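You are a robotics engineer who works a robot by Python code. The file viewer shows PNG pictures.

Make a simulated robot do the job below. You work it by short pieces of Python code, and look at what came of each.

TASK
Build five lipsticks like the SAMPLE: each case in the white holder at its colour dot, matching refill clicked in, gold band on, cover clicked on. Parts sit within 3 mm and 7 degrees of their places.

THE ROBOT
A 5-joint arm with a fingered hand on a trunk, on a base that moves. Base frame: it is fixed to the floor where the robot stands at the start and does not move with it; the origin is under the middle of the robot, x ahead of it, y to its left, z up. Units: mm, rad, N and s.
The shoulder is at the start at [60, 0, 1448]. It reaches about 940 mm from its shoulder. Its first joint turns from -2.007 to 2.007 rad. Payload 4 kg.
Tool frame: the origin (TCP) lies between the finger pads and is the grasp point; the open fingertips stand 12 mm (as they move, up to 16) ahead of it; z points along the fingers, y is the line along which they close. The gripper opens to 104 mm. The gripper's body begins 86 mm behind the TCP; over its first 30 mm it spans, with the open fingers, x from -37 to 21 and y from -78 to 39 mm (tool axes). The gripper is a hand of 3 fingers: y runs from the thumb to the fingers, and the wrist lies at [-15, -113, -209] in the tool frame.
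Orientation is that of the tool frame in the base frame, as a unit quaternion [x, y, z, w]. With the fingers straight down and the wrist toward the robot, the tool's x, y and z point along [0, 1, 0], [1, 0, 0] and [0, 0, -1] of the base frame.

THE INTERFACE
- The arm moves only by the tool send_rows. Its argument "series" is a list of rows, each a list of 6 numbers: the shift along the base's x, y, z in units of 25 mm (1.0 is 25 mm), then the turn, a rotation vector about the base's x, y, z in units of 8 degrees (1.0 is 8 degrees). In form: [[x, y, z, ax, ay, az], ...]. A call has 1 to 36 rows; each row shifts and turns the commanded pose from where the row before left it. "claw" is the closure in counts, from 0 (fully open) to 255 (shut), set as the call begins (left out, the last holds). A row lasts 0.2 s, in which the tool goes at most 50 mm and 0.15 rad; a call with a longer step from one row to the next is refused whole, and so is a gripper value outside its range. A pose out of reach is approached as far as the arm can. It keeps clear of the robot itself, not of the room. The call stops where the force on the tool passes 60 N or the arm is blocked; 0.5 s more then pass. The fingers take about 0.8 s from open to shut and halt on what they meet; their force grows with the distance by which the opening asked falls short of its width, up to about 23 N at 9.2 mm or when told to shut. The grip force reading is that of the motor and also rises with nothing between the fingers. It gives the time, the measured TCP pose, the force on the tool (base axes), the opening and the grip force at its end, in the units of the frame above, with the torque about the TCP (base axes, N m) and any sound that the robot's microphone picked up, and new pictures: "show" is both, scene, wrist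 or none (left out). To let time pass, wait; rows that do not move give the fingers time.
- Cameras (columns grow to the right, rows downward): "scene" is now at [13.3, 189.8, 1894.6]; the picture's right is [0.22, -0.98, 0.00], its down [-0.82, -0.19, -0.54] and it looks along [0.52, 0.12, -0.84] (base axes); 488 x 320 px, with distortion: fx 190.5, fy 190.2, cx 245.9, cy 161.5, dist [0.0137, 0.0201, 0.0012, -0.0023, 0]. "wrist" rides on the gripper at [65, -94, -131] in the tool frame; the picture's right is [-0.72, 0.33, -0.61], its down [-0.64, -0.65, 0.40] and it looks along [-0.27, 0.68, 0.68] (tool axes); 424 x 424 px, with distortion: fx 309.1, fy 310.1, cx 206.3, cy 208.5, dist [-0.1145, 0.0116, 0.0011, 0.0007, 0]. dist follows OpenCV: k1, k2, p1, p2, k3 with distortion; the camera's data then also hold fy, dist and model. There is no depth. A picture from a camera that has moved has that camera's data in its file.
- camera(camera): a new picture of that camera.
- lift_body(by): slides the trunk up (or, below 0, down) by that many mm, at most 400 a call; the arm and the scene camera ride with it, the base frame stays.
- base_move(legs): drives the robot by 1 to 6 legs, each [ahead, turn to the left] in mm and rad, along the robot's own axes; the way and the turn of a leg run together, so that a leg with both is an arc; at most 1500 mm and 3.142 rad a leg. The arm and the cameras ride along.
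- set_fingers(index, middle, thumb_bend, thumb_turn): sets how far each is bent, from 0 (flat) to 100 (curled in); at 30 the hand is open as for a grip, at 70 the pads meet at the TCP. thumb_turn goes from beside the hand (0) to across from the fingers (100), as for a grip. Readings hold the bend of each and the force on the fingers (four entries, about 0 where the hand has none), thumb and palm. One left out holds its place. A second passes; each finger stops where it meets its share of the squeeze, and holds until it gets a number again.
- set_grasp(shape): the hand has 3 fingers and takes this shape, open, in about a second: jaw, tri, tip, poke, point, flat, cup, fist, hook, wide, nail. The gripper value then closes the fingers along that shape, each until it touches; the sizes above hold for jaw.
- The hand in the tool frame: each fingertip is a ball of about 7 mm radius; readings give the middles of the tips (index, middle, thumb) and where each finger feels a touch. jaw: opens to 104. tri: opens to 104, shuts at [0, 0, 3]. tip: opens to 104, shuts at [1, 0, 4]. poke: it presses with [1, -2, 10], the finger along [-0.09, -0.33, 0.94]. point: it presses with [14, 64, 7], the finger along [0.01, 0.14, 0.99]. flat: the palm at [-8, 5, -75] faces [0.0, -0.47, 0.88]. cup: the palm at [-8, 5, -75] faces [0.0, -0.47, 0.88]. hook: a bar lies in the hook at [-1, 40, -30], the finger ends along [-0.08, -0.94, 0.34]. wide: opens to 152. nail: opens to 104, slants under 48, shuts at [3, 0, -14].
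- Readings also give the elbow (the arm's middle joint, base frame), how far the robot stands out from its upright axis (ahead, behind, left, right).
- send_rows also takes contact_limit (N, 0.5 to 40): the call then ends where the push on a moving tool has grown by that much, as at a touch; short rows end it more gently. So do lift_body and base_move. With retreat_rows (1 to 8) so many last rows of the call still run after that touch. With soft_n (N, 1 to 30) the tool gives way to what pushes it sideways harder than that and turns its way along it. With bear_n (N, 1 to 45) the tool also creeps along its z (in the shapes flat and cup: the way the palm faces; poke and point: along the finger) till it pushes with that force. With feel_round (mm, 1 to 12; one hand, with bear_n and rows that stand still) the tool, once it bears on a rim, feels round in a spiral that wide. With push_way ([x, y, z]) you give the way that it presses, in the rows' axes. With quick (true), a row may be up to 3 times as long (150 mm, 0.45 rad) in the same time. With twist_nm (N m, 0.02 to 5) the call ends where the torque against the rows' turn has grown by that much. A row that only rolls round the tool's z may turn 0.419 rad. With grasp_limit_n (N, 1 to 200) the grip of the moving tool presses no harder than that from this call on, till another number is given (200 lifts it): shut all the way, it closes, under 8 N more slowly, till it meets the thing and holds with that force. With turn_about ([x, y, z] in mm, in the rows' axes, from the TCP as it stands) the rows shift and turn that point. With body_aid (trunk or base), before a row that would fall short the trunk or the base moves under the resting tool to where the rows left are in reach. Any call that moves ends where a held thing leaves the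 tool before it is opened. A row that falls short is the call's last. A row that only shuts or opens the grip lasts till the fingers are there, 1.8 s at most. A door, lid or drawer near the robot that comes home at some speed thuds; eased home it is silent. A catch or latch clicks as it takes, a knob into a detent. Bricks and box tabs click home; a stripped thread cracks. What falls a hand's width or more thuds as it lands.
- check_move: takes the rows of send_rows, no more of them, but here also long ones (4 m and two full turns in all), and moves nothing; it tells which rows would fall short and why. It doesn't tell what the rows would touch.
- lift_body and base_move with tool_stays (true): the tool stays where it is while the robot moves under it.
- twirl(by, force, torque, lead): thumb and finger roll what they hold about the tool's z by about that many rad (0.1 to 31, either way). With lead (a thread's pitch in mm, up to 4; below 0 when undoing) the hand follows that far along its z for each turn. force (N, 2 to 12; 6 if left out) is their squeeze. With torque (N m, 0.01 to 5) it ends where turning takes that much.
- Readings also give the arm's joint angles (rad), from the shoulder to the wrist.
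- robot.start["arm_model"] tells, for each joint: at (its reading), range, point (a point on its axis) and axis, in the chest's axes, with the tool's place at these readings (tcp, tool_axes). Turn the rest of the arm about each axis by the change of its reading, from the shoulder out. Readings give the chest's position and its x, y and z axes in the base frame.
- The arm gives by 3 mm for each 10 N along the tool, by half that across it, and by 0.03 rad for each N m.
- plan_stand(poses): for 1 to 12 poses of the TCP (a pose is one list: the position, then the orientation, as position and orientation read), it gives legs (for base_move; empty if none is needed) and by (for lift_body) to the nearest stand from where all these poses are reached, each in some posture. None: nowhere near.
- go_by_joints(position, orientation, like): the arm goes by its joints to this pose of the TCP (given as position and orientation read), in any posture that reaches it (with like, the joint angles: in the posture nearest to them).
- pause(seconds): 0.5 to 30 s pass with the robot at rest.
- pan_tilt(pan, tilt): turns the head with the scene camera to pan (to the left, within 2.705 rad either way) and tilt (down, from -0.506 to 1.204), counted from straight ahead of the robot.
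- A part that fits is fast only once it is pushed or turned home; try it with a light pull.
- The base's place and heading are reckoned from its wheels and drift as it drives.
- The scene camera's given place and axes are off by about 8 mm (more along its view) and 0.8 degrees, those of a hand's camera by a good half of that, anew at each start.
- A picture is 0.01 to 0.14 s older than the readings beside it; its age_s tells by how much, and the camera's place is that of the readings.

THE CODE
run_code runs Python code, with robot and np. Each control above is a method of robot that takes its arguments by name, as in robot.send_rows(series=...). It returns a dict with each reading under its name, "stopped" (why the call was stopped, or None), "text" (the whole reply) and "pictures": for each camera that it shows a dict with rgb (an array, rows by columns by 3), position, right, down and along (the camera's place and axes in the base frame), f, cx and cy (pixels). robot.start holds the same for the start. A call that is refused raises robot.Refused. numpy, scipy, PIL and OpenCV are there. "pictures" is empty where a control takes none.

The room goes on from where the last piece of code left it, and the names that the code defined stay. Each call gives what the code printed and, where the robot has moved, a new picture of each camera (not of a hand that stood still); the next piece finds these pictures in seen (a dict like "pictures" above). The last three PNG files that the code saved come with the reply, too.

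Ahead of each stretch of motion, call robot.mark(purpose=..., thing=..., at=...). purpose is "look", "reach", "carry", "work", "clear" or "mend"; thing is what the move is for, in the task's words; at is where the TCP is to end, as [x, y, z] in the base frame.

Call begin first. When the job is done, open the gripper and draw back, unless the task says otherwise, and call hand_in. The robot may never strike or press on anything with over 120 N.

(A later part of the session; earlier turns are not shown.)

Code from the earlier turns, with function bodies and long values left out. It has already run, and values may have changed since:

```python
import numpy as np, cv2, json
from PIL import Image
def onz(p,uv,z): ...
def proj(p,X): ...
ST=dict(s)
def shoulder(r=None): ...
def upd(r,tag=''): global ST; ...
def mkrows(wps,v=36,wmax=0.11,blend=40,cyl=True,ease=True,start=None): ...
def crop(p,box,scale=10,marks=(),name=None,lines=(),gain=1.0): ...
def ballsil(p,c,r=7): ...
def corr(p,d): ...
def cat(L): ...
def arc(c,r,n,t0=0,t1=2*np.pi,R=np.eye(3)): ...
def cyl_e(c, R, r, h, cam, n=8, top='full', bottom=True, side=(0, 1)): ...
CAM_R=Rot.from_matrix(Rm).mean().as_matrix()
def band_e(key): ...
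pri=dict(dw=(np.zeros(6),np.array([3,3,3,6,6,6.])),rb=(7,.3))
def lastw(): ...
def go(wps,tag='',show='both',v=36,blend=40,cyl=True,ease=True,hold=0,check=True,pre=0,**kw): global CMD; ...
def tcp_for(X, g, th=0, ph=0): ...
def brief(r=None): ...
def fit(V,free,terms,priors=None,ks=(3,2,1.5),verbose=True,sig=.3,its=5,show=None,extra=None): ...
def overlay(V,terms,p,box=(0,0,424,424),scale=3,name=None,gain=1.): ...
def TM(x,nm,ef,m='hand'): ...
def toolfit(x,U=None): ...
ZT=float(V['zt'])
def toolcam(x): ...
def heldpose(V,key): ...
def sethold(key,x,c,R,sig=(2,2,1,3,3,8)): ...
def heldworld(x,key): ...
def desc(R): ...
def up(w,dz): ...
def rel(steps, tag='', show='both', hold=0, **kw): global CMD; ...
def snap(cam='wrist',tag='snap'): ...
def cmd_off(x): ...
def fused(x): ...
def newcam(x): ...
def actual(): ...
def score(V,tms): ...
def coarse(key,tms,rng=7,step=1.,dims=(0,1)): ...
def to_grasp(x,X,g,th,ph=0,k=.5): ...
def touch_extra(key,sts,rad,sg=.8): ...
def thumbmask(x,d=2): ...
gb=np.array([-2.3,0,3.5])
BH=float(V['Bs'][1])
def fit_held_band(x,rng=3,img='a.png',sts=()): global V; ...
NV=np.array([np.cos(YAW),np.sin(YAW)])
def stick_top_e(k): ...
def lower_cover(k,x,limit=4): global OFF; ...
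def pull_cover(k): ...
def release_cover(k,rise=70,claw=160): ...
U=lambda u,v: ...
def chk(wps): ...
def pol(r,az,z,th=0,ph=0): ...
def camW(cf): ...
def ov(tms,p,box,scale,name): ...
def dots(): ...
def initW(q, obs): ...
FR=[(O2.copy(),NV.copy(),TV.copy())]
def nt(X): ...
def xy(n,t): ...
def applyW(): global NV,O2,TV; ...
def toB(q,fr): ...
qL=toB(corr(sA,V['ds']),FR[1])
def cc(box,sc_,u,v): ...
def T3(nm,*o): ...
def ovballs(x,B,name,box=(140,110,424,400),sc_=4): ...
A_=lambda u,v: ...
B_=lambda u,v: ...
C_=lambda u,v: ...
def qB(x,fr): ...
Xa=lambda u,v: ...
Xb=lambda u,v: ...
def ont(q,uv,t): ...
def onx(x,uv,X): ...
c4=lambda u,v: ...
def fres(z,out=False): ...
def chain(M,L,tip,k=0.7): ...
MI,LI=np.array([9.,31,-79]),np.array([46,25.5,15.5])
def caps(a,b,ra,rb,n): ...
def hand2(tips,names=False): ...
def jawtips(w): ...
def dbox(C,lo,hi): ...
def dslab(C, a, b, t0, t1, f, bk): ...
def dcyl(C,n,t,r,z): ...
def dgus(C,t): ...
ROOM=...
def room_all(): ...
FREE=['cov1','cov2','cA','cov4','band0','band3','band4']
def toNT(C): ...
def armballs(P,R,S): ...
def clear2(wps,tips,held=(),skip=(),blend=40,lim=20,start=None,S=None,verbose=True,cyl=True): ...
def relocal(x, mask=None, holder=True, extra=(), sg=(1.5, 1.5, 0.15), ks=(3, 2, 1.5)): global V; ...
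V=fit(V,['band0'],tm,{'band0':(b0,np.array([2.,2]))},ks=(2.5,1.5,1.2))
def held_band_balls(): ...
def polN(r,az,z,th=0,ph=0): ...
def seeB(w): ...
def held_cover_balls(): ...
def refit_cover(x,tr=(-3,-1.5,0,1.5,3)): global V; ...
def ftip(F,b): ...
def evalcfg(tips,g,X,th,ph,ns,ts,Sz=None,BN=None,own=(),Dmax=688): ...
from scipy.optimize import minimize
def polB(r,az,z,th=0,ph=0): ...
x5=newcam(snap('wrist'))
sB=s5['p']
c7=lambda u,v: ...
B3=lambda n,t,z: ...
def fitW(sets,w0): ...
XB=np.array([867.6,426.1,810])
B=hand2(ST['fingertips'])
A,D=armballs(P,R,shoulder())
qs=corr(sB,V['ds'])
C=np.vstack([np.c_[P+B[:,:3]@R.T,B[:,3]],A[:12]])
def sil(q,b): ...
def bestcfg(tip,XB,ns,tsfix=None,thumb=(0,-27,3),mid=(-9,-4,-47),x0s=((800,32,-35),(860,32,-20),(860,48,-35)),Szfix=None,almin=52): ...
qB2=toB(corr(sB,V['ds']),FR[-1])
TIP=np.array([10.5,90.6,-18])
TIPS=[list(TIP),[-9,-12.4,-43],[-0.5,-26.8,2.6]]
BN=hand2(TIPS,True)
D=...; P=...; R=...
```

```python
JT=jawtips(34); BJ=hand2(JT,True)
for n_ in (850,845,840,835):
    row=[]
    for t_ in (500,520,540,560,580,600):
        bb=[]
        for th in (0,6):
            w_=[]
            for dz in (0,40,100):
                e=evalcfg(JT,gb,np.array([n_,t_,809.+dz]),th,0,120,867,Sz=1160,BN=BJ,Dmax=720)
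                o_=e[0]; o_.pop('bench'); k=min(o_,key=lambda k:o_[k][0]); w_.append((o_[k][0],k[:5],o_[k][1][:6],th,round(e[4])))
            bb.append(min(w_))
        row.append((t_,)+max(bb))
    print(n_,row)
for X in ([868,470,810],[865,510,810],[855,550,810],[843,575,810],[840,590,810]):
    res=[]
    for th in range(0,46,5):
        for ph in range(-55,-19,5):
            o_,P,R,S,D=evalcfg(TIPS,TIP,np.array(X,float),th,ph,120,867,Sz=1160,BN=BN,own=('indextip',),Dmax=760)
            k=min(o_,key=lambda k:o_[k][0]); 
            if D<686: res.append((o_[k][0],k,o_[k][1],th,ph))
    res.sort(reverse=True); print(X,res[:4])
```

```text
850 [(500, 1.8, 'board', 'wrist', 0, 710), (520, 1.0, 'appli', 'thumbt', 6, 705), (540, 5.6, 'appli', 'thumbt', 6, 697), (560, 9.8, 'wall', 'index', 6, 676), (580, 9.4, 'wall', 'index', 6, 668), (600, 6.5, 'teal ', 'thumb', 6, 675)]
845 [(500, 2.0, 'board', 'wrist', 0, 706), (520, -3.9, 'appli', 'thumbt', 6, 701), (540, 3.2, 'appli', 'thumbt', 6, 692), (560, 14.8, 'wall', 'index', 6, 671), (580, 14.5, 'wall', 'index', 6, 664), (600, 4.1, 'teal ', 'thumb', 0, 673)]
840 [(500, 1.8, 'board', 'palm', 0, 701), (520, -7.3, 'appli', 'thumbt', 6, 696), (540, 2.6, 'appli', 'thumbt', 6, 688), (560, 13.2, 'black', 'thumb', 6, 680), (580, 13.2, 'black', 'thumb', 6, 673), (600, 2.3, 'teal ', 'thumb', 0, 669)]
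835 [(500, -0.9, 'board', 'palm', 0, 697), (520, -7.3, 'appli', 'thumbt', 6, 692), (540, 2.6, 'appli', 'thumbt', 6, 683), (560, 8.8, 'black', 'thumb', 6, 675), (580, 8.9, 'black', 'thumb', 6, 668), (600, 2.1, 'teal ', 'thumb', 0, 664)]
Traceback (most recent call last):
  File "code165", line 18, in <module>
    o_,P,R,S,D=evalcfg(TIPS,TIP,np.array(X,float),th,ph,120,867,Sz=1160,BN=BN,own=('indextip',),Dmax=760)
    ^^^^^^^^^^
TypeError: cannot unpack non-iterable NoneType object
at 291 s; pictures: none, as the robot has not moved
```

```python
for X in ([868,450,810],[868,475,810],[865,510,810],[855,545,810],[844,568,810]):
    res=[]
    for th in range(0,46,5):
        for ph in range(-55,-19,5):
            e=evalcfg(TIPS,TIP,np.array(X,float),th,ph,120,867,Sz=1160,BN=BN,own=('indextip',),Dmax=760)
            if e is None: continue
            o_,P,R,S,D=e; k=min(o_,key=lambda k:o_[k][0]); 
            if D<686: res.append((o_[k][0],k,o_[k][1],th,ph))
    res.sort(reverse=True); print(X,res[:4],[r_ for r_ in res if r_[3:] in((40,-35),(35,-35),(30,-35),(25,-35))])
```

```text
[868, 450, 810] [(19.5, 'bench', 'middle', 35, -30), (18.5, 'bench', 'index', 40, -35), (18.2, 'bench', 'index', 40, -40), (16.5, 'bench', 'index', 45, -45)] [(18.5, 'bench', 'index', 40, -35)]
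[868, 475, 810] [(19.7, 'bench', 'index', 35, -35), (18.7, 'applic', 'middle', 30, -30), (18.2, 'bench', 'index', 40, -40), (17.8, 'wall', 'thumbtip', 35, -40)] [(19.7, 'bench', 'index', 35, -35), (17.8, 'applic', 'middle', 40, -35)]
[865, 510, 810] [(22.0, 'bench', 'index', 25, -30), (21.0, 'bench', 'index', 30, -30), (20.9, 'bench', 'index', 30, -35), (20.1, 'wall', 'thumbtip', 30, -40)] [(20.9, 'bench', 'index', 30, -35), (19.7, 'bench', 'index', 35, -35), (18.5, 'bench', 'index', 40, -35)]
[855, 545, 810] [(22.1, 'applic', 'index', 20, -35), (22.0, 'applic', 'middle', 0, -20), (20.8, 'applic', 'index', 25, -35), (20.2, 'applic', 'index', 25, -40)] [(20.8, 'applic', 'index', 25, -35), (18.8, 'teal tray', 'middle', 30, -35), (14.8, 'teal tray', 'middle', 35, -35), (10.0, 'teal tray', 'middle', 40, -35)]
[844, 568, 810] [(20.8, 'teal tray', 'middle', 25, -45), (19.2, 'teal tray', 'middle', 20, -40), (19.0, 'bench', 'index', 30, -55), (17.9, 'teal tray', 'middle', 30, -50)] [(5.3, 'teal tray', 'middle', 25, -35), (1.2, 'teal tray', 'middle', 30, -35), (-2.9, 'teal tray', 'middle', 35, -35), (-6.5, 'teal tray', 'middle', 40, -35)]
at 291 s; pictures: none, as the robot has not moved
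```

```python
robot.mark(purpose='reach',thing='gold band behind the SAMPLE board',at=np.r_[xy(800,490),850].round(1).tolist())
r=upd(robot.base_move(legs=[[112,0]]),'drive_in'); brief(); print(r['stopped'])
r=upd(robot.lift_body(by=-90),'trunk2'); brief(); print(r['stopped'],r['chest position'],r['fingertips'],r['bend'])
print('base',nt(ST['robot x, y, heading']),'shoulder',nt(shoulder()),'heading',np.degrees(ST['robot x, y, heading'][2]-np.arctan2(NV[1],NV[0])))
x6=newcam(snap('wrist')); CMD=actual(); print(CMD)
q6=toB(x6['cf'](V),FR[-1])
M=[proj(q6,np.array(a,float))[0] for a in ((867.6,426.1,805),(818.6,480.2,806),(808,483,986),(810.6,439.7,806),(820.2,539.1,805),(907,508,800))]
crop(x6['p'],(200,0,424,260),4,marks=M,name='a.png',gain=1.2)
```

```text
t 292.4 P [270.1, 1113.4, 1150.8] th,ph [ 35.9 -30.4] yaw -55.3 F [1.0, 0.1, -0.3] M [0.04, 0.0, 0.0] w 111.9 gf 0.1 stop None
None
t 294.0 P [269.5, 1114.3, 1060.4] th,ph [ 35.9 -30.4] yaw -55.2 F [0.1, -0.1, -0.8] M [0.04, 0.01, 0.01] w 111.9 gf 0.0 stop None
None [-338.6, 807.4, 1156.6] [[12.4, 95.8, -24.2], [-9.0, -12.4, -43.0], [-0.5, -26.8, 2.6]] [0.0, 92.0, 58.0, 100.0]
base [ 56.5 868.1] shoulder [119.3 865.5] heading -0.5417608654188287
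[ 268.72903125 1114.02468572 1060.34003544   35.83489697  -30.41949194]
at 294 s; pictures: scene, wrist, a.png
```

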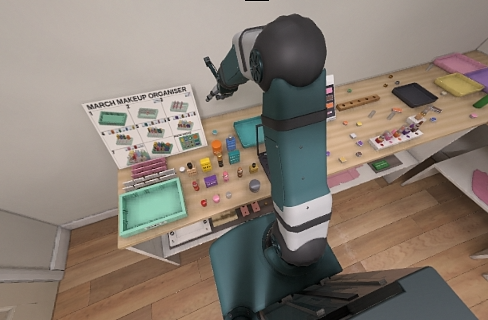

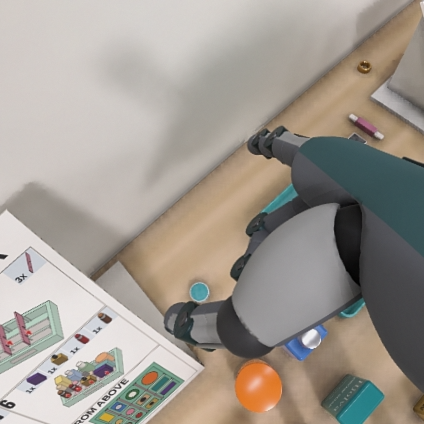

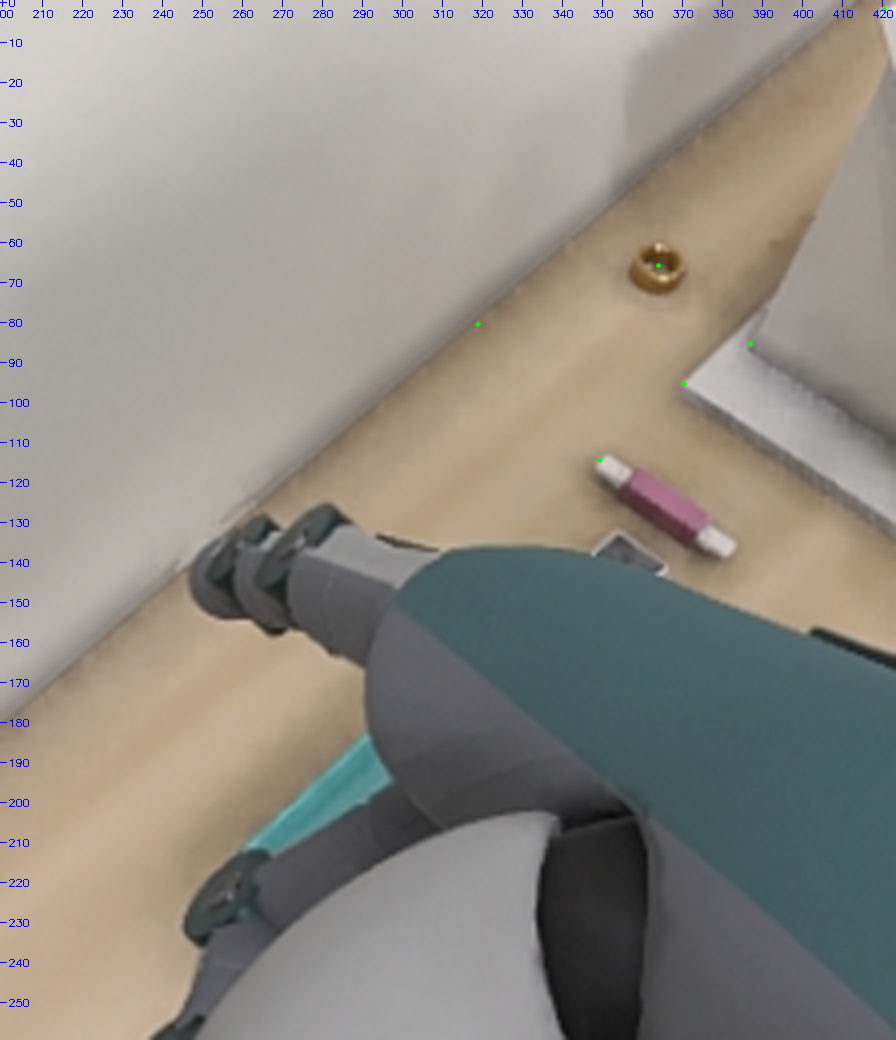

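```python
TIP=np.array([12.2,95.8,-24.2]); TIPS=[list(TIP),[-9,-12.4,-43],[-0.5,-26.8,2.6]]
for al in (52,48,45): print(bestcfg(TIP,XB,119.3,tsfix=865.5,mid=TIPS[1],almin=al,Szfix=1156.6))
def tipw(n,t,z,th,ph): return np.r_[tcp_for(B3(n,t,z),TIP,th,ph),th,ph]
wps=[tipw(835,700,935,37,-30),tipw(860,545,850,39,-29),tipw(867,472,836,39,-29)]
b=clear2(wps,TIPS,blend=50,lim=30)
rows=mkrows(wps,v=32,blend=50,start=CMD); print(len(rows),robot.check_move(series=rows)['text'])
w2=[tipw(867.6,426,828,39,-29),tipw(867.6,426,810,39,-29)]
b=clear2(w2,TIPS,blend=5,lim=30,start=wps[-1])
rows=mkrows(wps+w2,v=32,blend=5,start=CMD); print(len(rows),robot.check_move(series=rows)['text'])
```

```text
{'ts': 866, 'th': 35.6, 'ph': -23.8, 'Sz': 1157, 'D': 683, 'al': 52, 'cl': {'board': (20.5, 'wrist'), 'foot': (12.2, 'middle'), 'gusL': (14.3, 'palm'), 'lid': (19.7, 'arm'), 'applic': (20.2, 'middle'), 'bench': (10.4, 'middle')}}
{'ts': 866, 'th': 39.5, 'ph': -31.8, 'Sz': 1157, 'D': 684, 'al': 48, 'cl': {'foot': (19.4, 'middle'), 'gusL': (15.3, 'index'), 'lid': (19.2, 'arm'), 'bench': (14.2, 'middle')}}
{'ts': 866, 'th': 39.5, 'ph': -31.6, 'Sz': 1157, 'D': 684, 'al': 48, 'cl': {'foot': (19.3, 'middle'), 'gusL': (15.3, 'index'), 'lid': (19.2, 'arm'), 'bench': (14.1, 'middle')}}
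   clearance {'bench': (29.0, 'indextip')}
15 every row is in reach
fingertips at the last pose, as now bent (base frame): [[560.0, 775.0, 836.0], [483.0, 846.0, 876.0], [503.0, 886.0, 856.0]]
   clearance {'bench': (3.1, 'indextip'), 'board': (21.4, 'palm'), 'foot': (17.1, 'middle'), 'gusL': (14.9, 'index'), 'lid': (18.4, 'arm'), 'applic': (26.1, 'middle')}
17 every row is in reach
fingertips at the last pose, as now bent (base frame): [[579.0, 733.0, 810.0], [506.0, 808.0, 850.0], [528.0, 847.0, 830.0]]
at 294 s; pictures: scene, wrist
```

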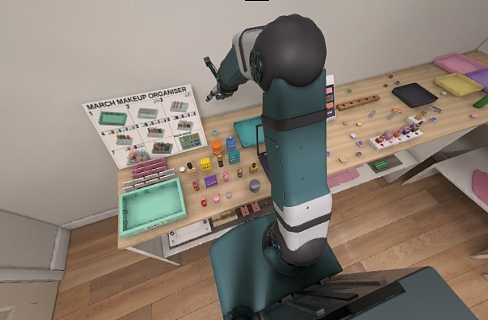

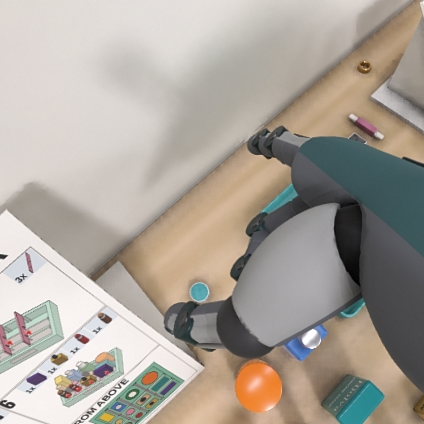

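```python
wps=[tipw(835,700,935,37,-30),tipw(860,545,850,38,-30),tipw(867,472,834,38,-30)]
robot.mark(purpose='reach',thing='gold band behind the SAMPLE board',at=tipw(867.6,426,810,38,-30)[:3].round(1).tolist())
go(wps,'to_band5',v=32,blend=50,hold=1)
x7=newcam(lastw()); print(ST['fingertips'],ST['chest position'],ST['elbow'])
def tipnt(x):
    P,R=toolfit(x); return toNT((P+R@TIP)[None])[0].round(1)
print('tip',tipnt(x7))
V['band5']=xy(867.6,426.1)
q7=toB(x7['cf'](V),FR[-1])
M=[proj(q7,np.array(a,float))[0] for a in ((867.6,426.1,805),(818.6,480.2,806),(810,441,850),(810,441,890),(810.6,439.7,806),(907,508,800),(907,420,800),tipnt(x7))]
crop(x7['p'],(160,20,400,260),4,marks=M,name='a.png',gain=1.2)
```

```text
t 297.7 P [516.1, 864.6, 847.5] th,ph [ 37.9 -30.1] yaw -79.2 F [-0.1, 0.5, 0.4] M [-0.03, -0.01, -0.03] w 111.9 gf 0.0 stop None
   cam-derived [516.5 863.  847.4  37.9 -30.1] minus cmd [ 0.7  0.1 -0.3 -0.1 -0.1]
[[12.4, 95.8, -24.2], [-9.0, -12.4, -43.0], [-0.5, -26.8, 2.6]] [-338.5, 807.3, 1156.6] [57.4, 829.1, 1206.8]
tip [867.6 471.8 833.5]
at 298 s; pictures: scene, wrist, a.png
```

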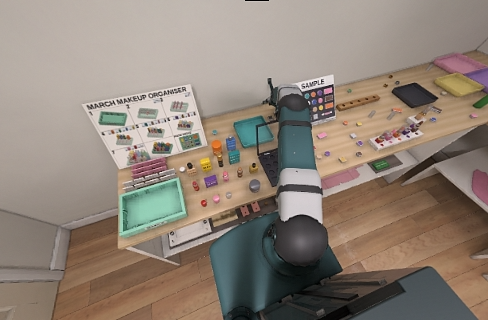

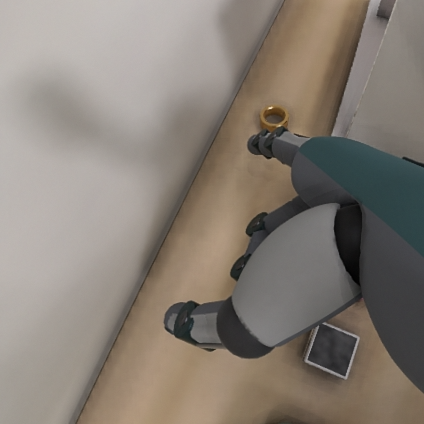

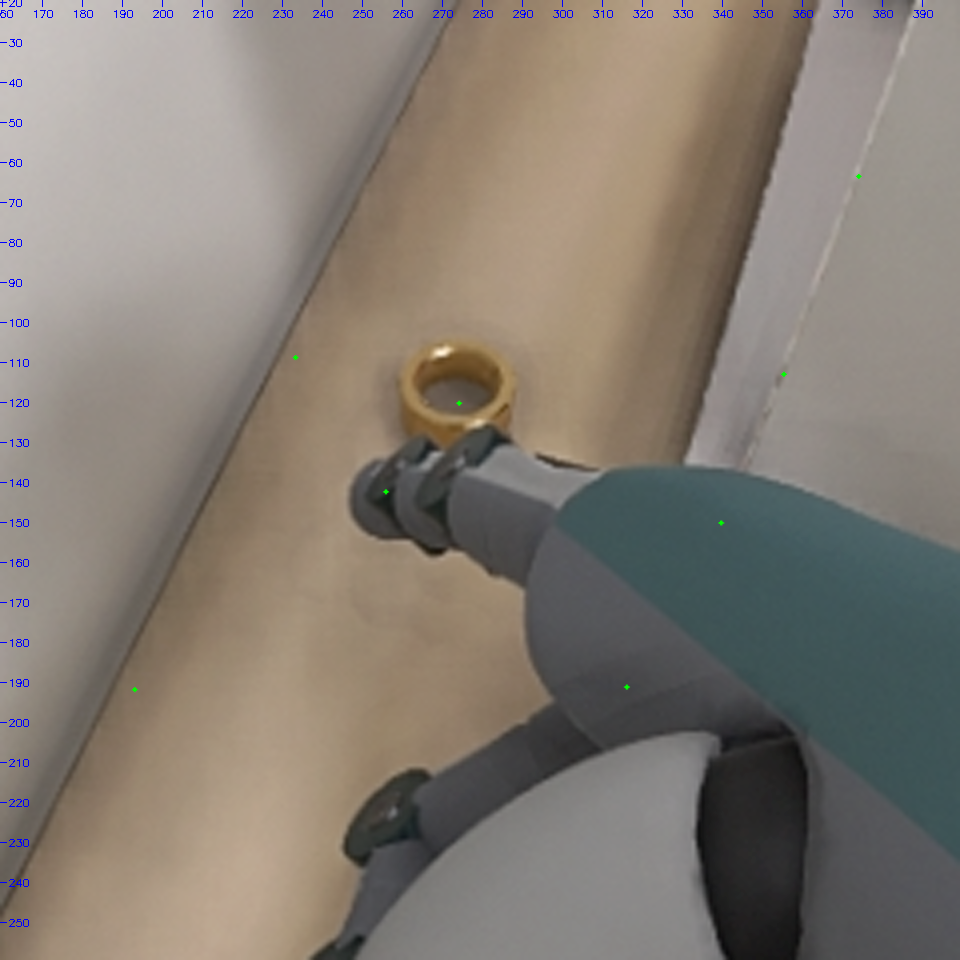

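```python
mI=np.zeros((424,424),np.uint8); cv2.fillPoly(mI,[np.array([[245,135],[262,126],[282,124],[312,133],[312,175],[262,160],[245,152]])],1)
tm=[TM(x7,'b',band_e('band5'),mI)]
V=fit(V,['band5'],tm,{'band5':(V['band5'].copy(),np.array([3.,3]))},ks=(2.5,1.5,1.2)); print(nt(V['band5']))
V['tp']=TIP.copy()
def tip_e(V,cam,V0):
    c=V['tp']; d=(c-cam)/np.linalg.norm(c-cam); a=CAM_R[:,0]-d*(d@CAM_R[:,0]); a/=np.linalg.norm(a); b=np.cross(d,a)
    return arc(c,7.05,14,np.radians(80),np.radians(255),np.c_[a,b,d])
tt=[('tip',x7['p'],toolcam(x7),tip_e,None)]
V=fit(V,['tp'],tt,{'tp':(TIP.copy(),np.array([.8,.8,.8]))},ks=(2.5,1.5,1.2))
overlay(V,tm+tt,x7['p'],(235,95,305,165),14,'a.png',gain=1.2)
```

```text
band5 [580.17 731.77] +- [0.2  0.11]
b@90:15/0.20
[868.5 424.5]
tp [ 11.    95.26 -23.99] +- [0.19 0.66 0.4 ]
tip:14/0.06
at 298 s; pictures: a.png
```

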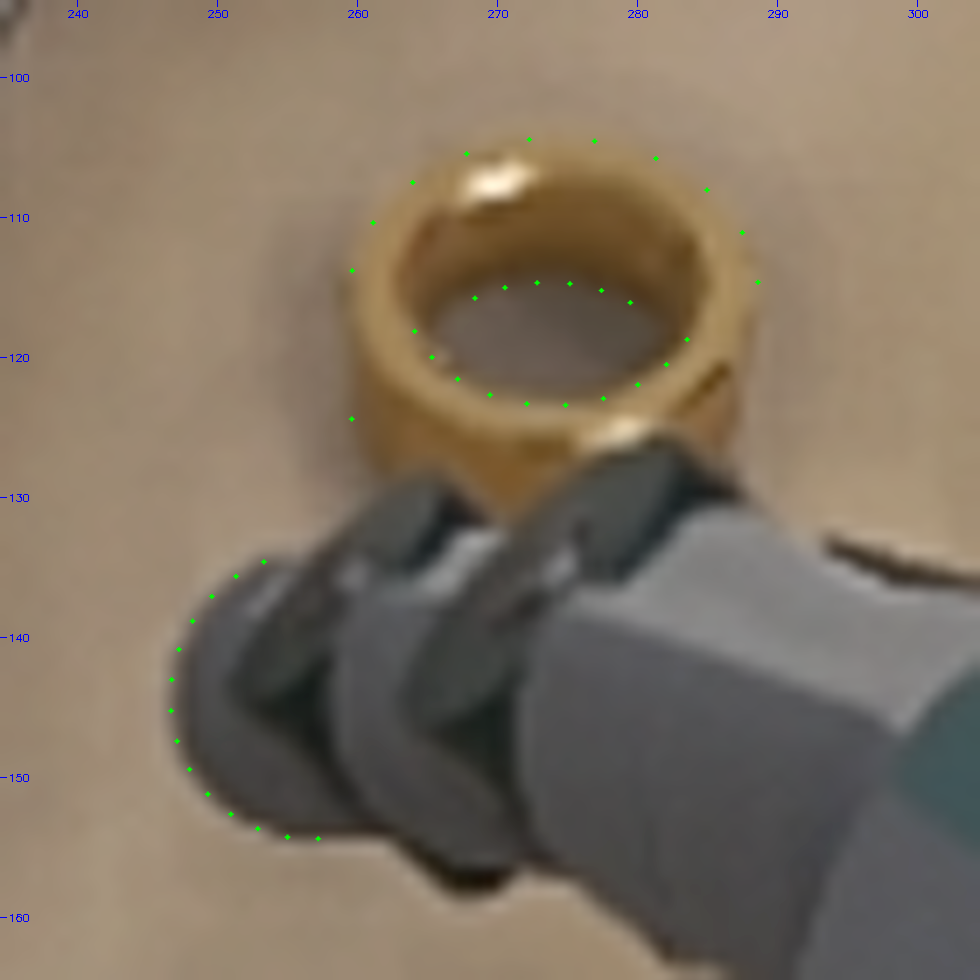

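```python
TIP=V['tp'].copy(); TIPS[0]=list(TIP)
OFF=cmd_off(x7); print(OFF)
nb,tb=nt(V['band5'])
wA=tipw(nb,tb-0.3,823,38,-30); wB=tipw(nb,tb-0.7,810.5,38,-30)
for w_ in (wA,wB): w_[:3]-=OFF[:3]*[0.7,0.7,0.7]
b=clear2([wA,wB],TIPS,blend=5,lim=25)
d1=(wA-CMD)/9; d2=(wB-wA)
r=rel([d1]*9+[d2*0.25,d2*0.25,d2*0.2,d2*0.15,d2*0.15],'into_band5',contact_limit=2,hold=1)
x8=newcam(lastw()); print('tip',tipnt(x8),ST['fingertips'],ST.get('touch'))
crop(x8['p'],(215,95,345,195),8,name='a.png',gain=1.2)
```

```text
[ 0.73751006  0.09214106 -0.33954158 -0.14164279 -0.09051648]
   clearance {'bench': (3.7, 'indextip'), 'board': (20.2, 'wrist'), 'foot': (20.1, 'middle'), 'gusL': (12.5, 'palm'), 'lid': (21.3, 'arm')}
t 301.3 P [542.3, 820.4, 824.1] th,ph [ 37.9 -30. ] yaw -81.9 F [0.0, 0.3, 0.6] M [0.02, -0.03, -0.02] w 111.8 gf 0.2 stop None
   ff [0.3, 0.0, 0.0, 0.1, 0.0, 0.0]
   cam-derived [541.8 820.2 824.4  37.9 -29.9] minus cmd [ 0.1 -0.9 -0.7 -0.1  0.1]
tip [867.8 423.1 810.1] [[12.4, 95.8, -24.2], [-9.0, -12.4, -43.0], [-0.5, -26.8, 2.6]] None
at 302 s; pictures: scene, wrist, a.png
```

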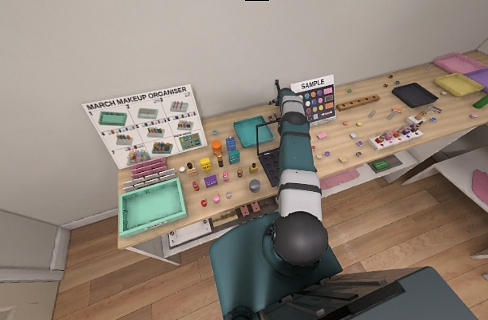

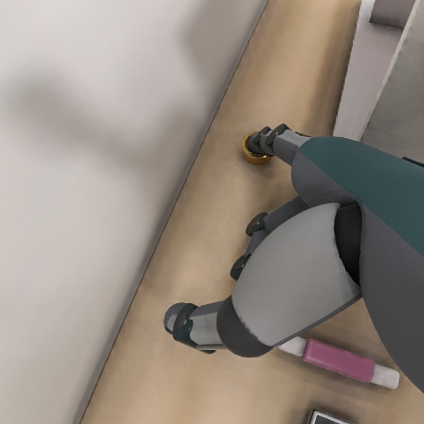

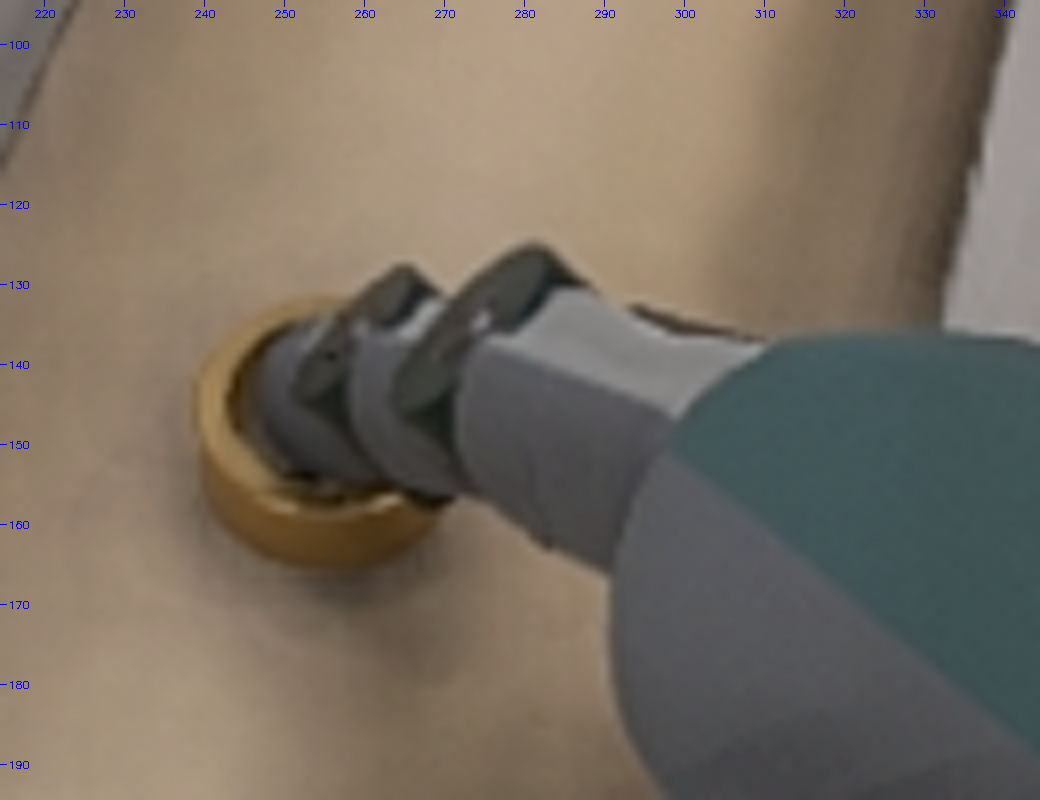

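```python
from scipy.interpolate import PchipInterpolator
K=np.array([[868.2,423.8,38,-30],[868.5,470,35,-33],[865,510,30,-35],[855,547,25,-38],[844,569,21,-40]])
s_=np.r_[0,np.cumsum(np.linalg.norm(np.diff(K[:,:2],axis=0),axis=1))]; Kf=PchipInterpolator(s_,K)
wgt=np.array([.3,.6,.9]+[1]*8+[.8,.5,.25]); u_=np.cumsum(wgt)/wgt.sum()*s_[-1]
o3=wB[:3]-tipw(nb,tb-0.7,810.5,38,-30)[:3]
W_=[tipw(k[0],k[1],810.5,k[2],k[3])+np.r_[o3,0,0] for k in Kf(u_)]
b=clear2(W_,TIPS,blend=1,lim=22)
steps=list(np.diff(np.vstack([CMD]+W_),axis=0))
print(np.round(steps,1)[:,:5].tolist()[:3])
robot.mark(purpose='work',thing='gold band (slide it out from behind the board)',at=W_[-1][:3].round(1).tolist())
r=rel(steps,'drag_band5',hold=1)
x9=newcam(lastw()); print('tip',tipnt(x9),ST['fingertips'],ST.get('touch'))
crop(x9['p'],(215,95,345,195),8,name='a.png',gain=1.2)
```

```text
clearance {'bench': (3.5, 'indextip'), 'board': (21.2, 'wrist'), 'foot': (20.0, 'middle'), 'gusL': (12.5, 'palm'), 'lid': (21.1, 'arm'), 'teal tray': (19.0, 'middle'), 'applic': (19.5, 'middle')}
[[-1.8, 3.5, 0.4, -0.1, -0.3], [-3.0, 7.1, 0.9, -0.4, -0.6], [-4.6, 10.7, 1.4, -0.7, -0.8]]
t 305.1 P [478.8, 941.6, 846.8] th,ph [ 21.3 -40.1] yaw -92.6 F [-0.1, -0.3, -0.4] M [0.03, 0.01, -0.02] w 112.1 gf 0.1 stop None
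   ff [0.0, 0.0, 0.1, 0.0, 0.0, 0.0]
   cam-derived [477.9 942.6 846.5  21.2 -40.1] minus cmd [ 1.2 -0.6 -0.3  0.2 -0.1]
tip [844.2 568.1 810.4] [[12.2, 96.1, -24.7], [-9.0, -12.4, -43.0], [-0.5, -26.8, 2.6]] None
at 305 s; pictures: scene, wrist, a.png
```

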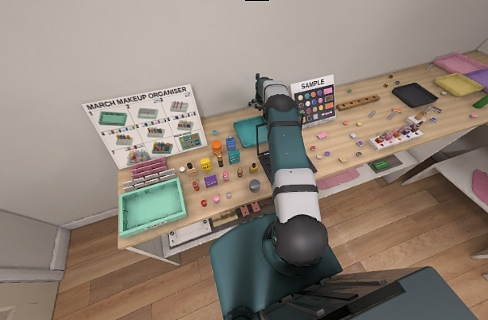

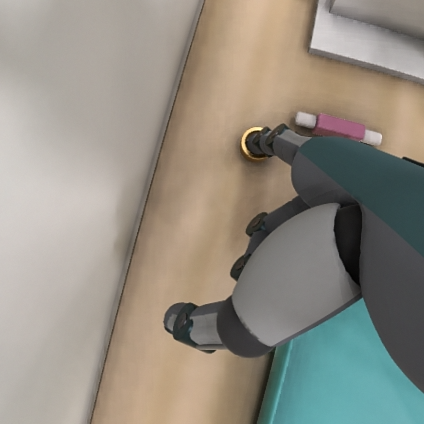

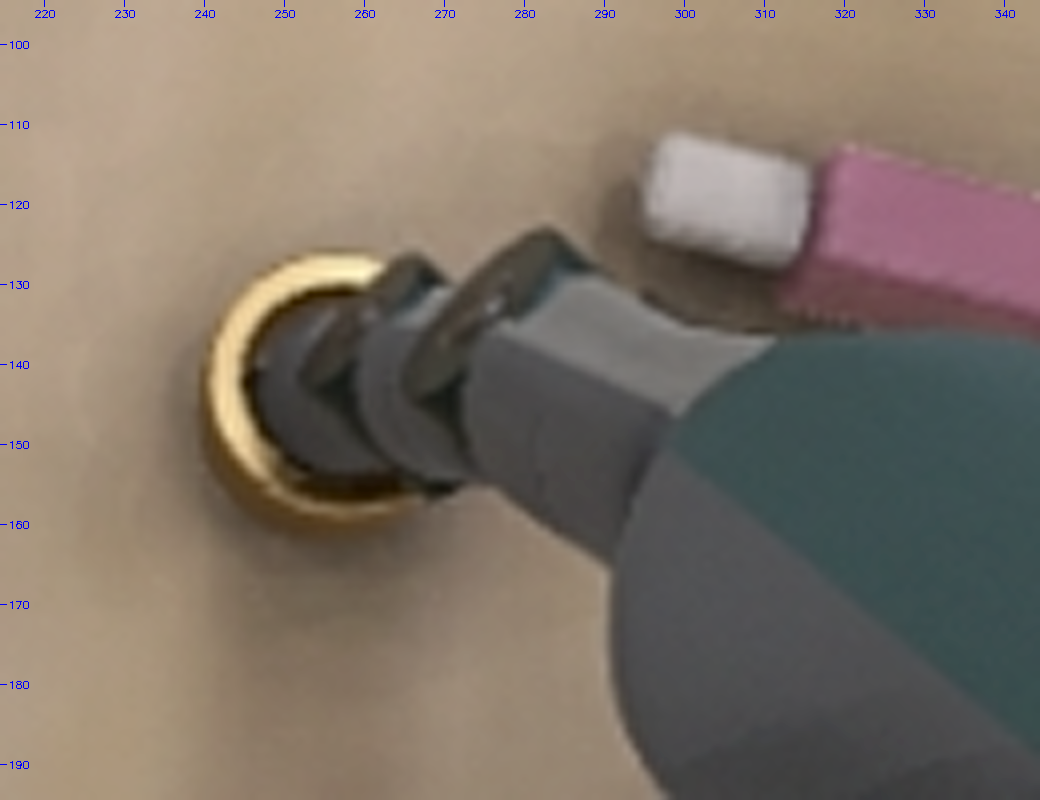

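```python
V['band5']=xy(845,567); 
mI=np.zeros((424,424),np.uint8); cv2.fillPoly(mI,[np.array([[258,134],[262,124],[282,120],[312,133],[312,175],[266,160],[256,148]])],1)
def band_top_e(key):
    def f(V,cam,V0):
        c=np.r_[V[key],ZT+9.3]; return cat([arc(c,V['Bs'][0],20),arc(c,V['Bs'][2],20)])
    return f
tm=[TM(x9,'b',band_top_e('band5'),mI)]
V=fit(V,['band5'],tm,{'band5':(V['band5'].copy(),np.array([2.,2]))},ks=(2,1.5,1.2)); print(nt(V['band5']))
FREE.append('band5')
w1=up(CMD,22)
Pg=np.r_[tcp_for(np.r_[V['band5'],ZT+7.3],gb,3,0),3,0]
w2=np.r_[B3(822,640,893),17,-30]
print(nt(CMD),CMD[2:])
for T_ in (TIPS,jawtips(36),[[9,59,3],[-10,7,4],[0,-26,3]]): clear2([w2],T_,start=w1,lim=25)
clear2([up(Pg,60),up(Pg,26)],jawtips(36),start=w2,blend=20,lim=25)
clear2([Pg],jawtips(36),start=up(Pg,26),lim=25)
rows=mkrows([w1,w2,up(Pg,60),up(Pg,26),Pg],v=32,blend=5,start=CMD); print(len(rows),robot.check_move(series=rows)['text'])
```

```text
band5 [500.8  851.71] +- [0.09 0.09]
b@92:17/0.25
[844.6 566.3]
[859.7 659.8] [846.8005173  21.        -40.       ]
   clearance {'band5': (15.9, 'indextip')}
   clearance {'teal tray': (23.5, 'middle')}
   clearance {}
   clearance {'wall': (12.2, 'middle'), 'band5': (20.3, 'middletip')}
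   clearance {'wall': (12.2, 'middle'), 'bench': (-0.4, 'middletip'), 'blackpan': (15.4, 'thumb'), 'band5': (5.8, 'thumbtip')}
19 every row is in reach
fingertips at the last pose, as now bent (base frame): [[599.0, 859.0, 836.0], [488.0, 843.0, 853.0], [475.0, 856.0, 808.0]]
at 305 s; pictures: scene, wrist
```

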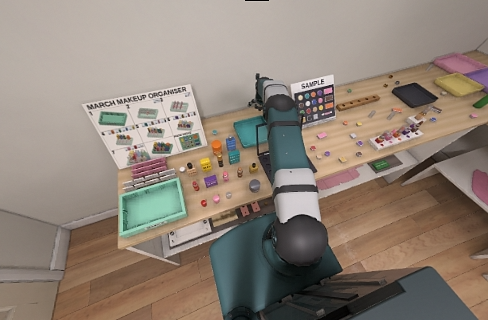

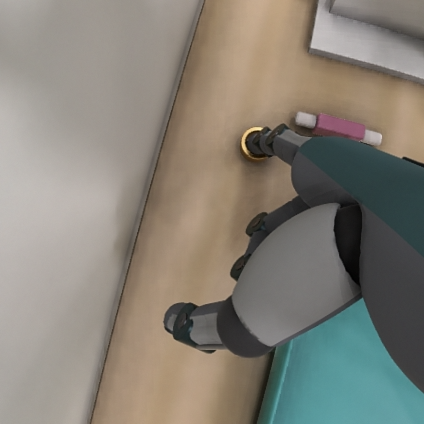

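```python
robot.mark(purpose='reach',thing='gold band for the pink lipstick',at=Pg[:3].round(1).tolist())
rel([(0,0,6),(0,0,9),(0,0,7)],'out_band5',show='none')
r=go([w2],'jaw_again',v=14,claw=165,show='wrist')
print(r['shape'],r['bend'],r['fingertips'])
```

```text
t 306.1 P [478.3, 943.1, 868.1] th,ph [ 21.3 -40.1] yaw -92.6 F [0.4, 0.1, -1.1] M [0.02, 0.0, -0.01] w 112.0 gf 0.1 stop None
   ff [0.0, 0.1, 0.0, 0.0, 0.0, 0.1]
t 307.6 P [451.3, 909.1, 891.6] th,ph [ 17.1 -29.9] yaw -64.0 F [-0.5, 0.2, -0.8] M [0.02, 0.03, -0.03] w 37.0 gf 0.0 stop None
   cam-derived [450.4 908.9 892.4  17.1 -29.9] minus cmd [ 0.1 -1.  -0.6  0.1  0.1]
jaw [56.0, 56.0, 56.0, 100.0] [[5.8, 25.1, 3.0], [-12.0, 24.7, 4.1], [-0.5, -25.3, 2.7]]
at 308 s; pictures: scene, wrist
```

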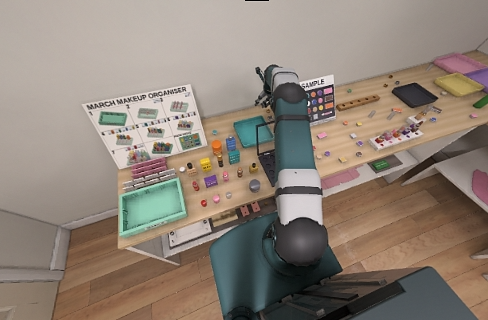

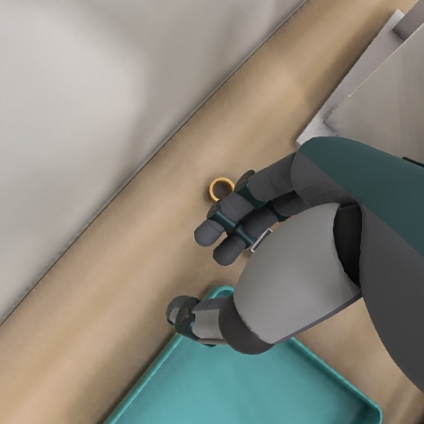

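```python
WALL=909
gb=np.array([-1.8,0,3.5])
Pg=np.r_[tcp_for(np.r_[V['band5'],ZT+7.3],gb,0.5,0.8),0.5,0.8]
clear2([up(Pg,58),up(Pg,26),Pg],jawtips(36),blend=20,lim=20)
go([up(Pg,58),up(Pg,26)],'pre_band5',v=26,blend=20,hold=1)
def fit_band(key,x,rng=0,img='a.png'):
    global V
    tm=[TM(x,'b',band_e(key),thumbmask(x))]; b0=V[key].copy()
    if rng: coarse(key,tm,rng,1.0)
    V=fit(V,[key],tm,{key:(V[key].copy(),np.array([3.,3]))},ks=(2.5,1.5,1.2)); print('   moved',(V[key]-b0).round(1),nt(V[key]))
    u=proj(x['cf'](V),np.r_[V[key],ZT+5])[0]; overlay(V,tm,x['p'],(u[0]-45,u[1]-40,u[0]+45,u[1]+40),10,img)
x=newcam(lastw()); fit_band('band5',x,2)
```

```text
clearance {'wall': (12.2, 'middle'), 'bench': (-0.2, 'thumbtip'), 'blackpan': (14.1, 'thumb'), 'band5': (5.8, 'thumbtip')}
t 310.7 P [502.3, 854.9, 836.0] th,ph [0.5 0.8] yaw -0.2 F [0.4, 0.1, -0.1] M [0.03, 0.03, -0.01] w 37.4 gf 0.0 stop None
   cam-derived [501.4 853.8 835.8   0.5   0.8] minus cmd [ 0.6  0.4 -1.  -0.   0. ]
   coarse band5 [ 0. -2.] 4.31
band5 [500.42 849.86] +- [0.08 0.08]
b@93:25/0.18
   moved [-0.4 -1.9] [843.5 564.8]
at 311 s; pictures: scene, wrist, a.png
```

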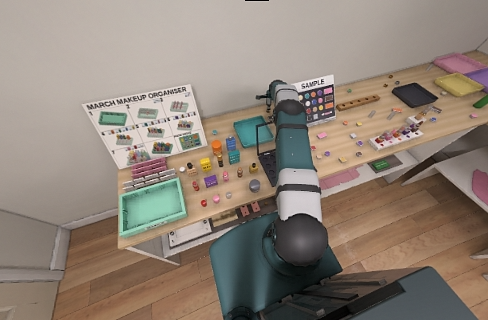

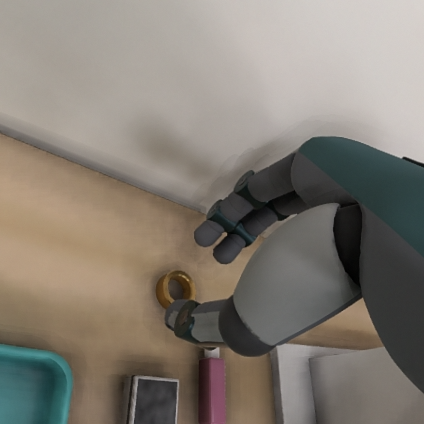

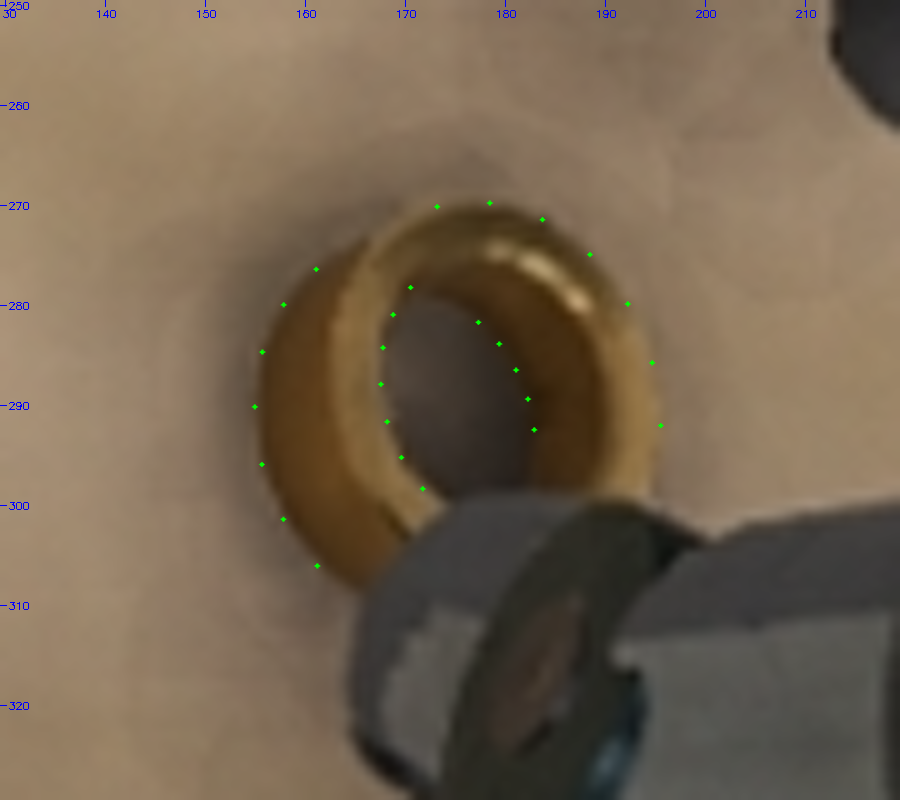

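```python
def grip_band2(key,x,th,ph,F=6,k=0.8):
    global OFF
    T=to_grasp(x,np.r_[V[key],ZT+7.3],gb,th,ph,k=k); OFF=cmd_off(x)
    d0=T-CMD; d0[2]+=12
    r=rel([d0/2,d0/2,(0,0,-4),(0,0,-4),(0,0,-2.5),(0,0,-1.5),(0,0,-1)],'at_'+key,contact_limit=2,show='wrist')
    if r['stopped']: CMD[2]=actual()[2]-OFF[2]
    r=rel([(0,0,0.5 if r['stopped'] else 0)],'grip_'+key,hold=4,claw=255,grasp_limit_n=F)
    print('   tips',r['fingertips'])
    x=newcam(lastw())
    sethold('h',x,[*V[key],ZT+BH],np.eye(3),sig=(2.5,2.5,.6,4,4,.001)); print('   expected',V['h'].round(1))
    fit_held_band(x,rng=3)
    return x
x=grip_band2('band5',x,0.5,0.8)
```

```text
Pg [500.4 851.6 810.8] off [ 0.6  0.4 -1. ]
t 312.9 P [499.8, 851.2, 812.1] th,ph [0.4 0.7] yaw -0.2 F [0.6, -0.6, 0.5] M [-0.02, 0.02, -0.01] w 37.9 gf 0.0 stop stopped in row 7: the force on the tool changed by as much as was asked; the commanded pose now lies on the row's line, as far along as the tool got
    ['touch: [-, -, [4.3, -28.9, 11.5]]', "stopped in row 7: the force on the tool changed by as much as was asked; the commanded pose now lies on the row's line, as far along as the tool got"]
   ff [0.1, 0.0, 0.0, 0.0, 0.7, 0.0]
   cam-derived [500.9 851.2 812.3   0.4   0.8] minus cmd [ 1.  -0.1  1.5 -0.1 -0. ]
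t 315.1 P [499.9, 851.1, 812.3] th,ph [0.4 0.7] yaw -0.2 F [0.3, -0.1, 1.2] M [0.0, 0.03, -0.04] w 17.9 gf 5.3 stop None
    ['mean force: [-0.02, -0.13, 0.76]', 'touch: [[5.3, 10.2, 2.7], [-8.2, 7.8, 3.6], [1.0, -13.2, 3.7]]']
   ff [3.8, 1.9, 0.0, 0.0, 6.2, 0.0]
   cam-derived [500.9 851.1 812.7   0.4   0.8] minus cmd [ 1.  -0.2 -1.1 -0.1 -0. ]
   tips [[5.7, 15.7, 4.9], [-11.0, 12.8, 3.4], [0.3, -16.7, 2.2]]
   expected [-1.3 -0.5  3.6  0.   0.   0. ]
   coarse h [ 0.  -1.5] 3.86
h [-1.33 -0.67  3.66  9.67 -2.88  0.  ] +- [0.2  0.31 0.41 0.92 0.81 0.  ]
held:23/0.21
   held top [500.3 849.8 809.1] lean(x,y) [9.6 2.8] yaw -0.2
at 315 s; pictures: scene, wrist, a.png
```

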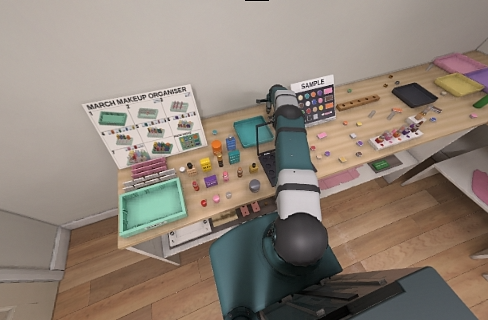

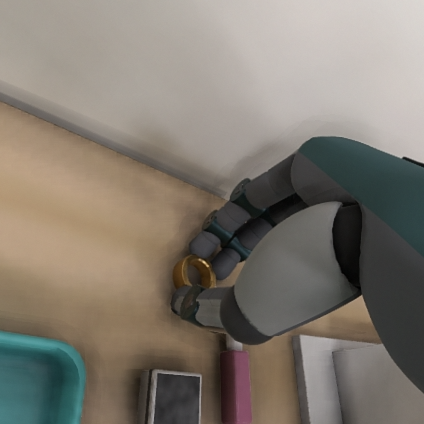

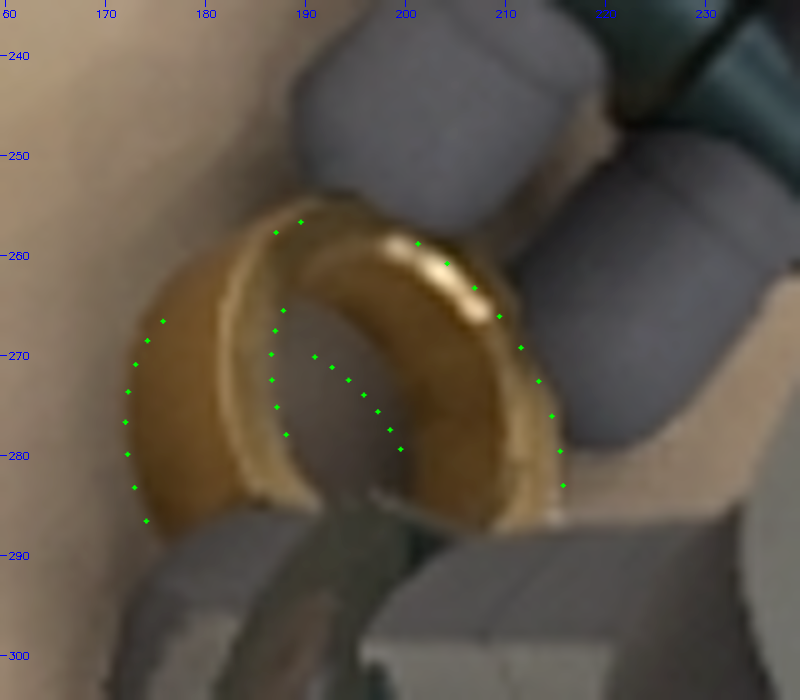

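```python
def held_band2_e(key):
    def f(V,cam,V0):
        c,R=heldpose(V,key); ro,h,ri=V['Bs']; h=9.4; d=R.T@(cam-c); a=np.arctan2(d[1],d[0]); b=np.arccos(ro/np.hypot(d[0],d[1]))
        return cat([cyl_e(c,R,ro,h,cam,18,top='far',side=None),cyl_e(c,R,ro,h,cam,4,top=None,bottom=False),arc(c,ri,14,a-1.4,a+1.4,R),arc(c,ri,10,a+1.7,a+2*np.pi-1.7,R),arc(c-R[:,2]*h,ri,10,a+np.pi-0.85,a+np.pi+0.85,R)])
    return f
def refit_band(x,dxs=(-2,0,2),dys=(-2,0,2),tl=(-8,0,8),img='a.png',sig=(3,3,1.2,10,10,.001),sts=()):
    global V
    ht=[('held',x['p'],toolcam(x),held_band2_e('h'),thumbmask(x,1))]; ex=touch_extra('h',[x['r']]+list(sts),11.4,1.2); res=[]
    h0=pri['h'][0].copy(); pr=dict(pri); pr['h']=(h0,np.array(sig))
    cand=[]
    for dx in np.arange(-4,4.1,1):
        for dy in np.arange(-4,4.1,1):
            for a in tl:
                for b_ in tl:
                    U_=dict(V); U_['h']=h0+[dx,dy,0,a,b_,0]; cand.append((score(U_,ht),U_['h']))
    cand.sort(key=lambda a:-a[0])
    for s_,h in cand[:10]:
        U_=dict(V); U_['h']=h; U_=fit(U_,['h'],ht,pr,ks=(1.5,1.2),extra=ex,verbose=False); res.append((round(score(U_,ht),3),U_['h']))
    res.sort(key=lambda a:-a[0])
    for s_,h in res[:3]+res[-1:]: print('  ',s_,h.round(2))
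    V['h']=res[0][1]; c,R=heldworld(x,'h'); print('   top',c.round(1),desc(R))
    if img: overlay(V,ht,x['p'],(160,235,240,305),11,img,gain=1.2)
    return ht
ht=refit_band(x)
```

```text
4.476 [-0.79  0.17  3.73  6.18 -0.25  0.  ]
   4.449 [-0.39 -0.28  3.44  5.79 -3.48 -0.  ]
   4.446 [-0.31 -0.46  3.34 10.1   1.57  0.  ]
   4.033 [  0.87  -0.62   3.44   4.14 -11.57  -0.  ]
   top [501.1 850.4 809. ] lean(x,y) [6.2 0.2] yaw 0.0
at 315 s; pictures: a.png
```

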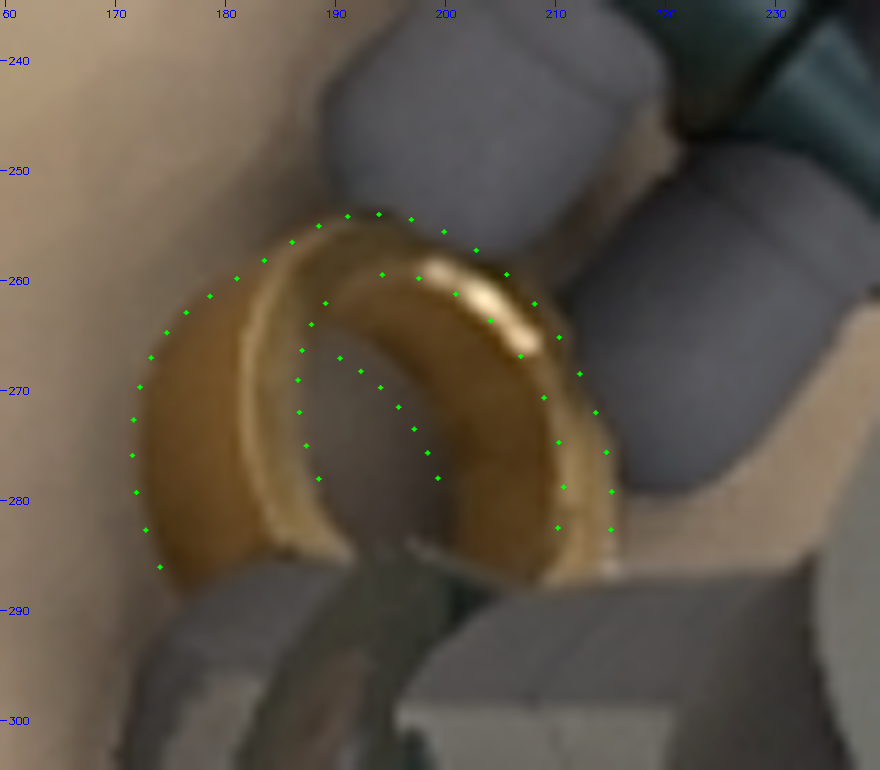

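```python
ims=[snap('wrist')['p']['rgb'].astype(float) for _ in range(5)]
avgw=np.mean(ims,0).astype(np.uint8)
crop(avgw,(165,245,225,295),20,name='a.png',gain=1.6)
```

```text
at 315 s; pictures: a.png
```

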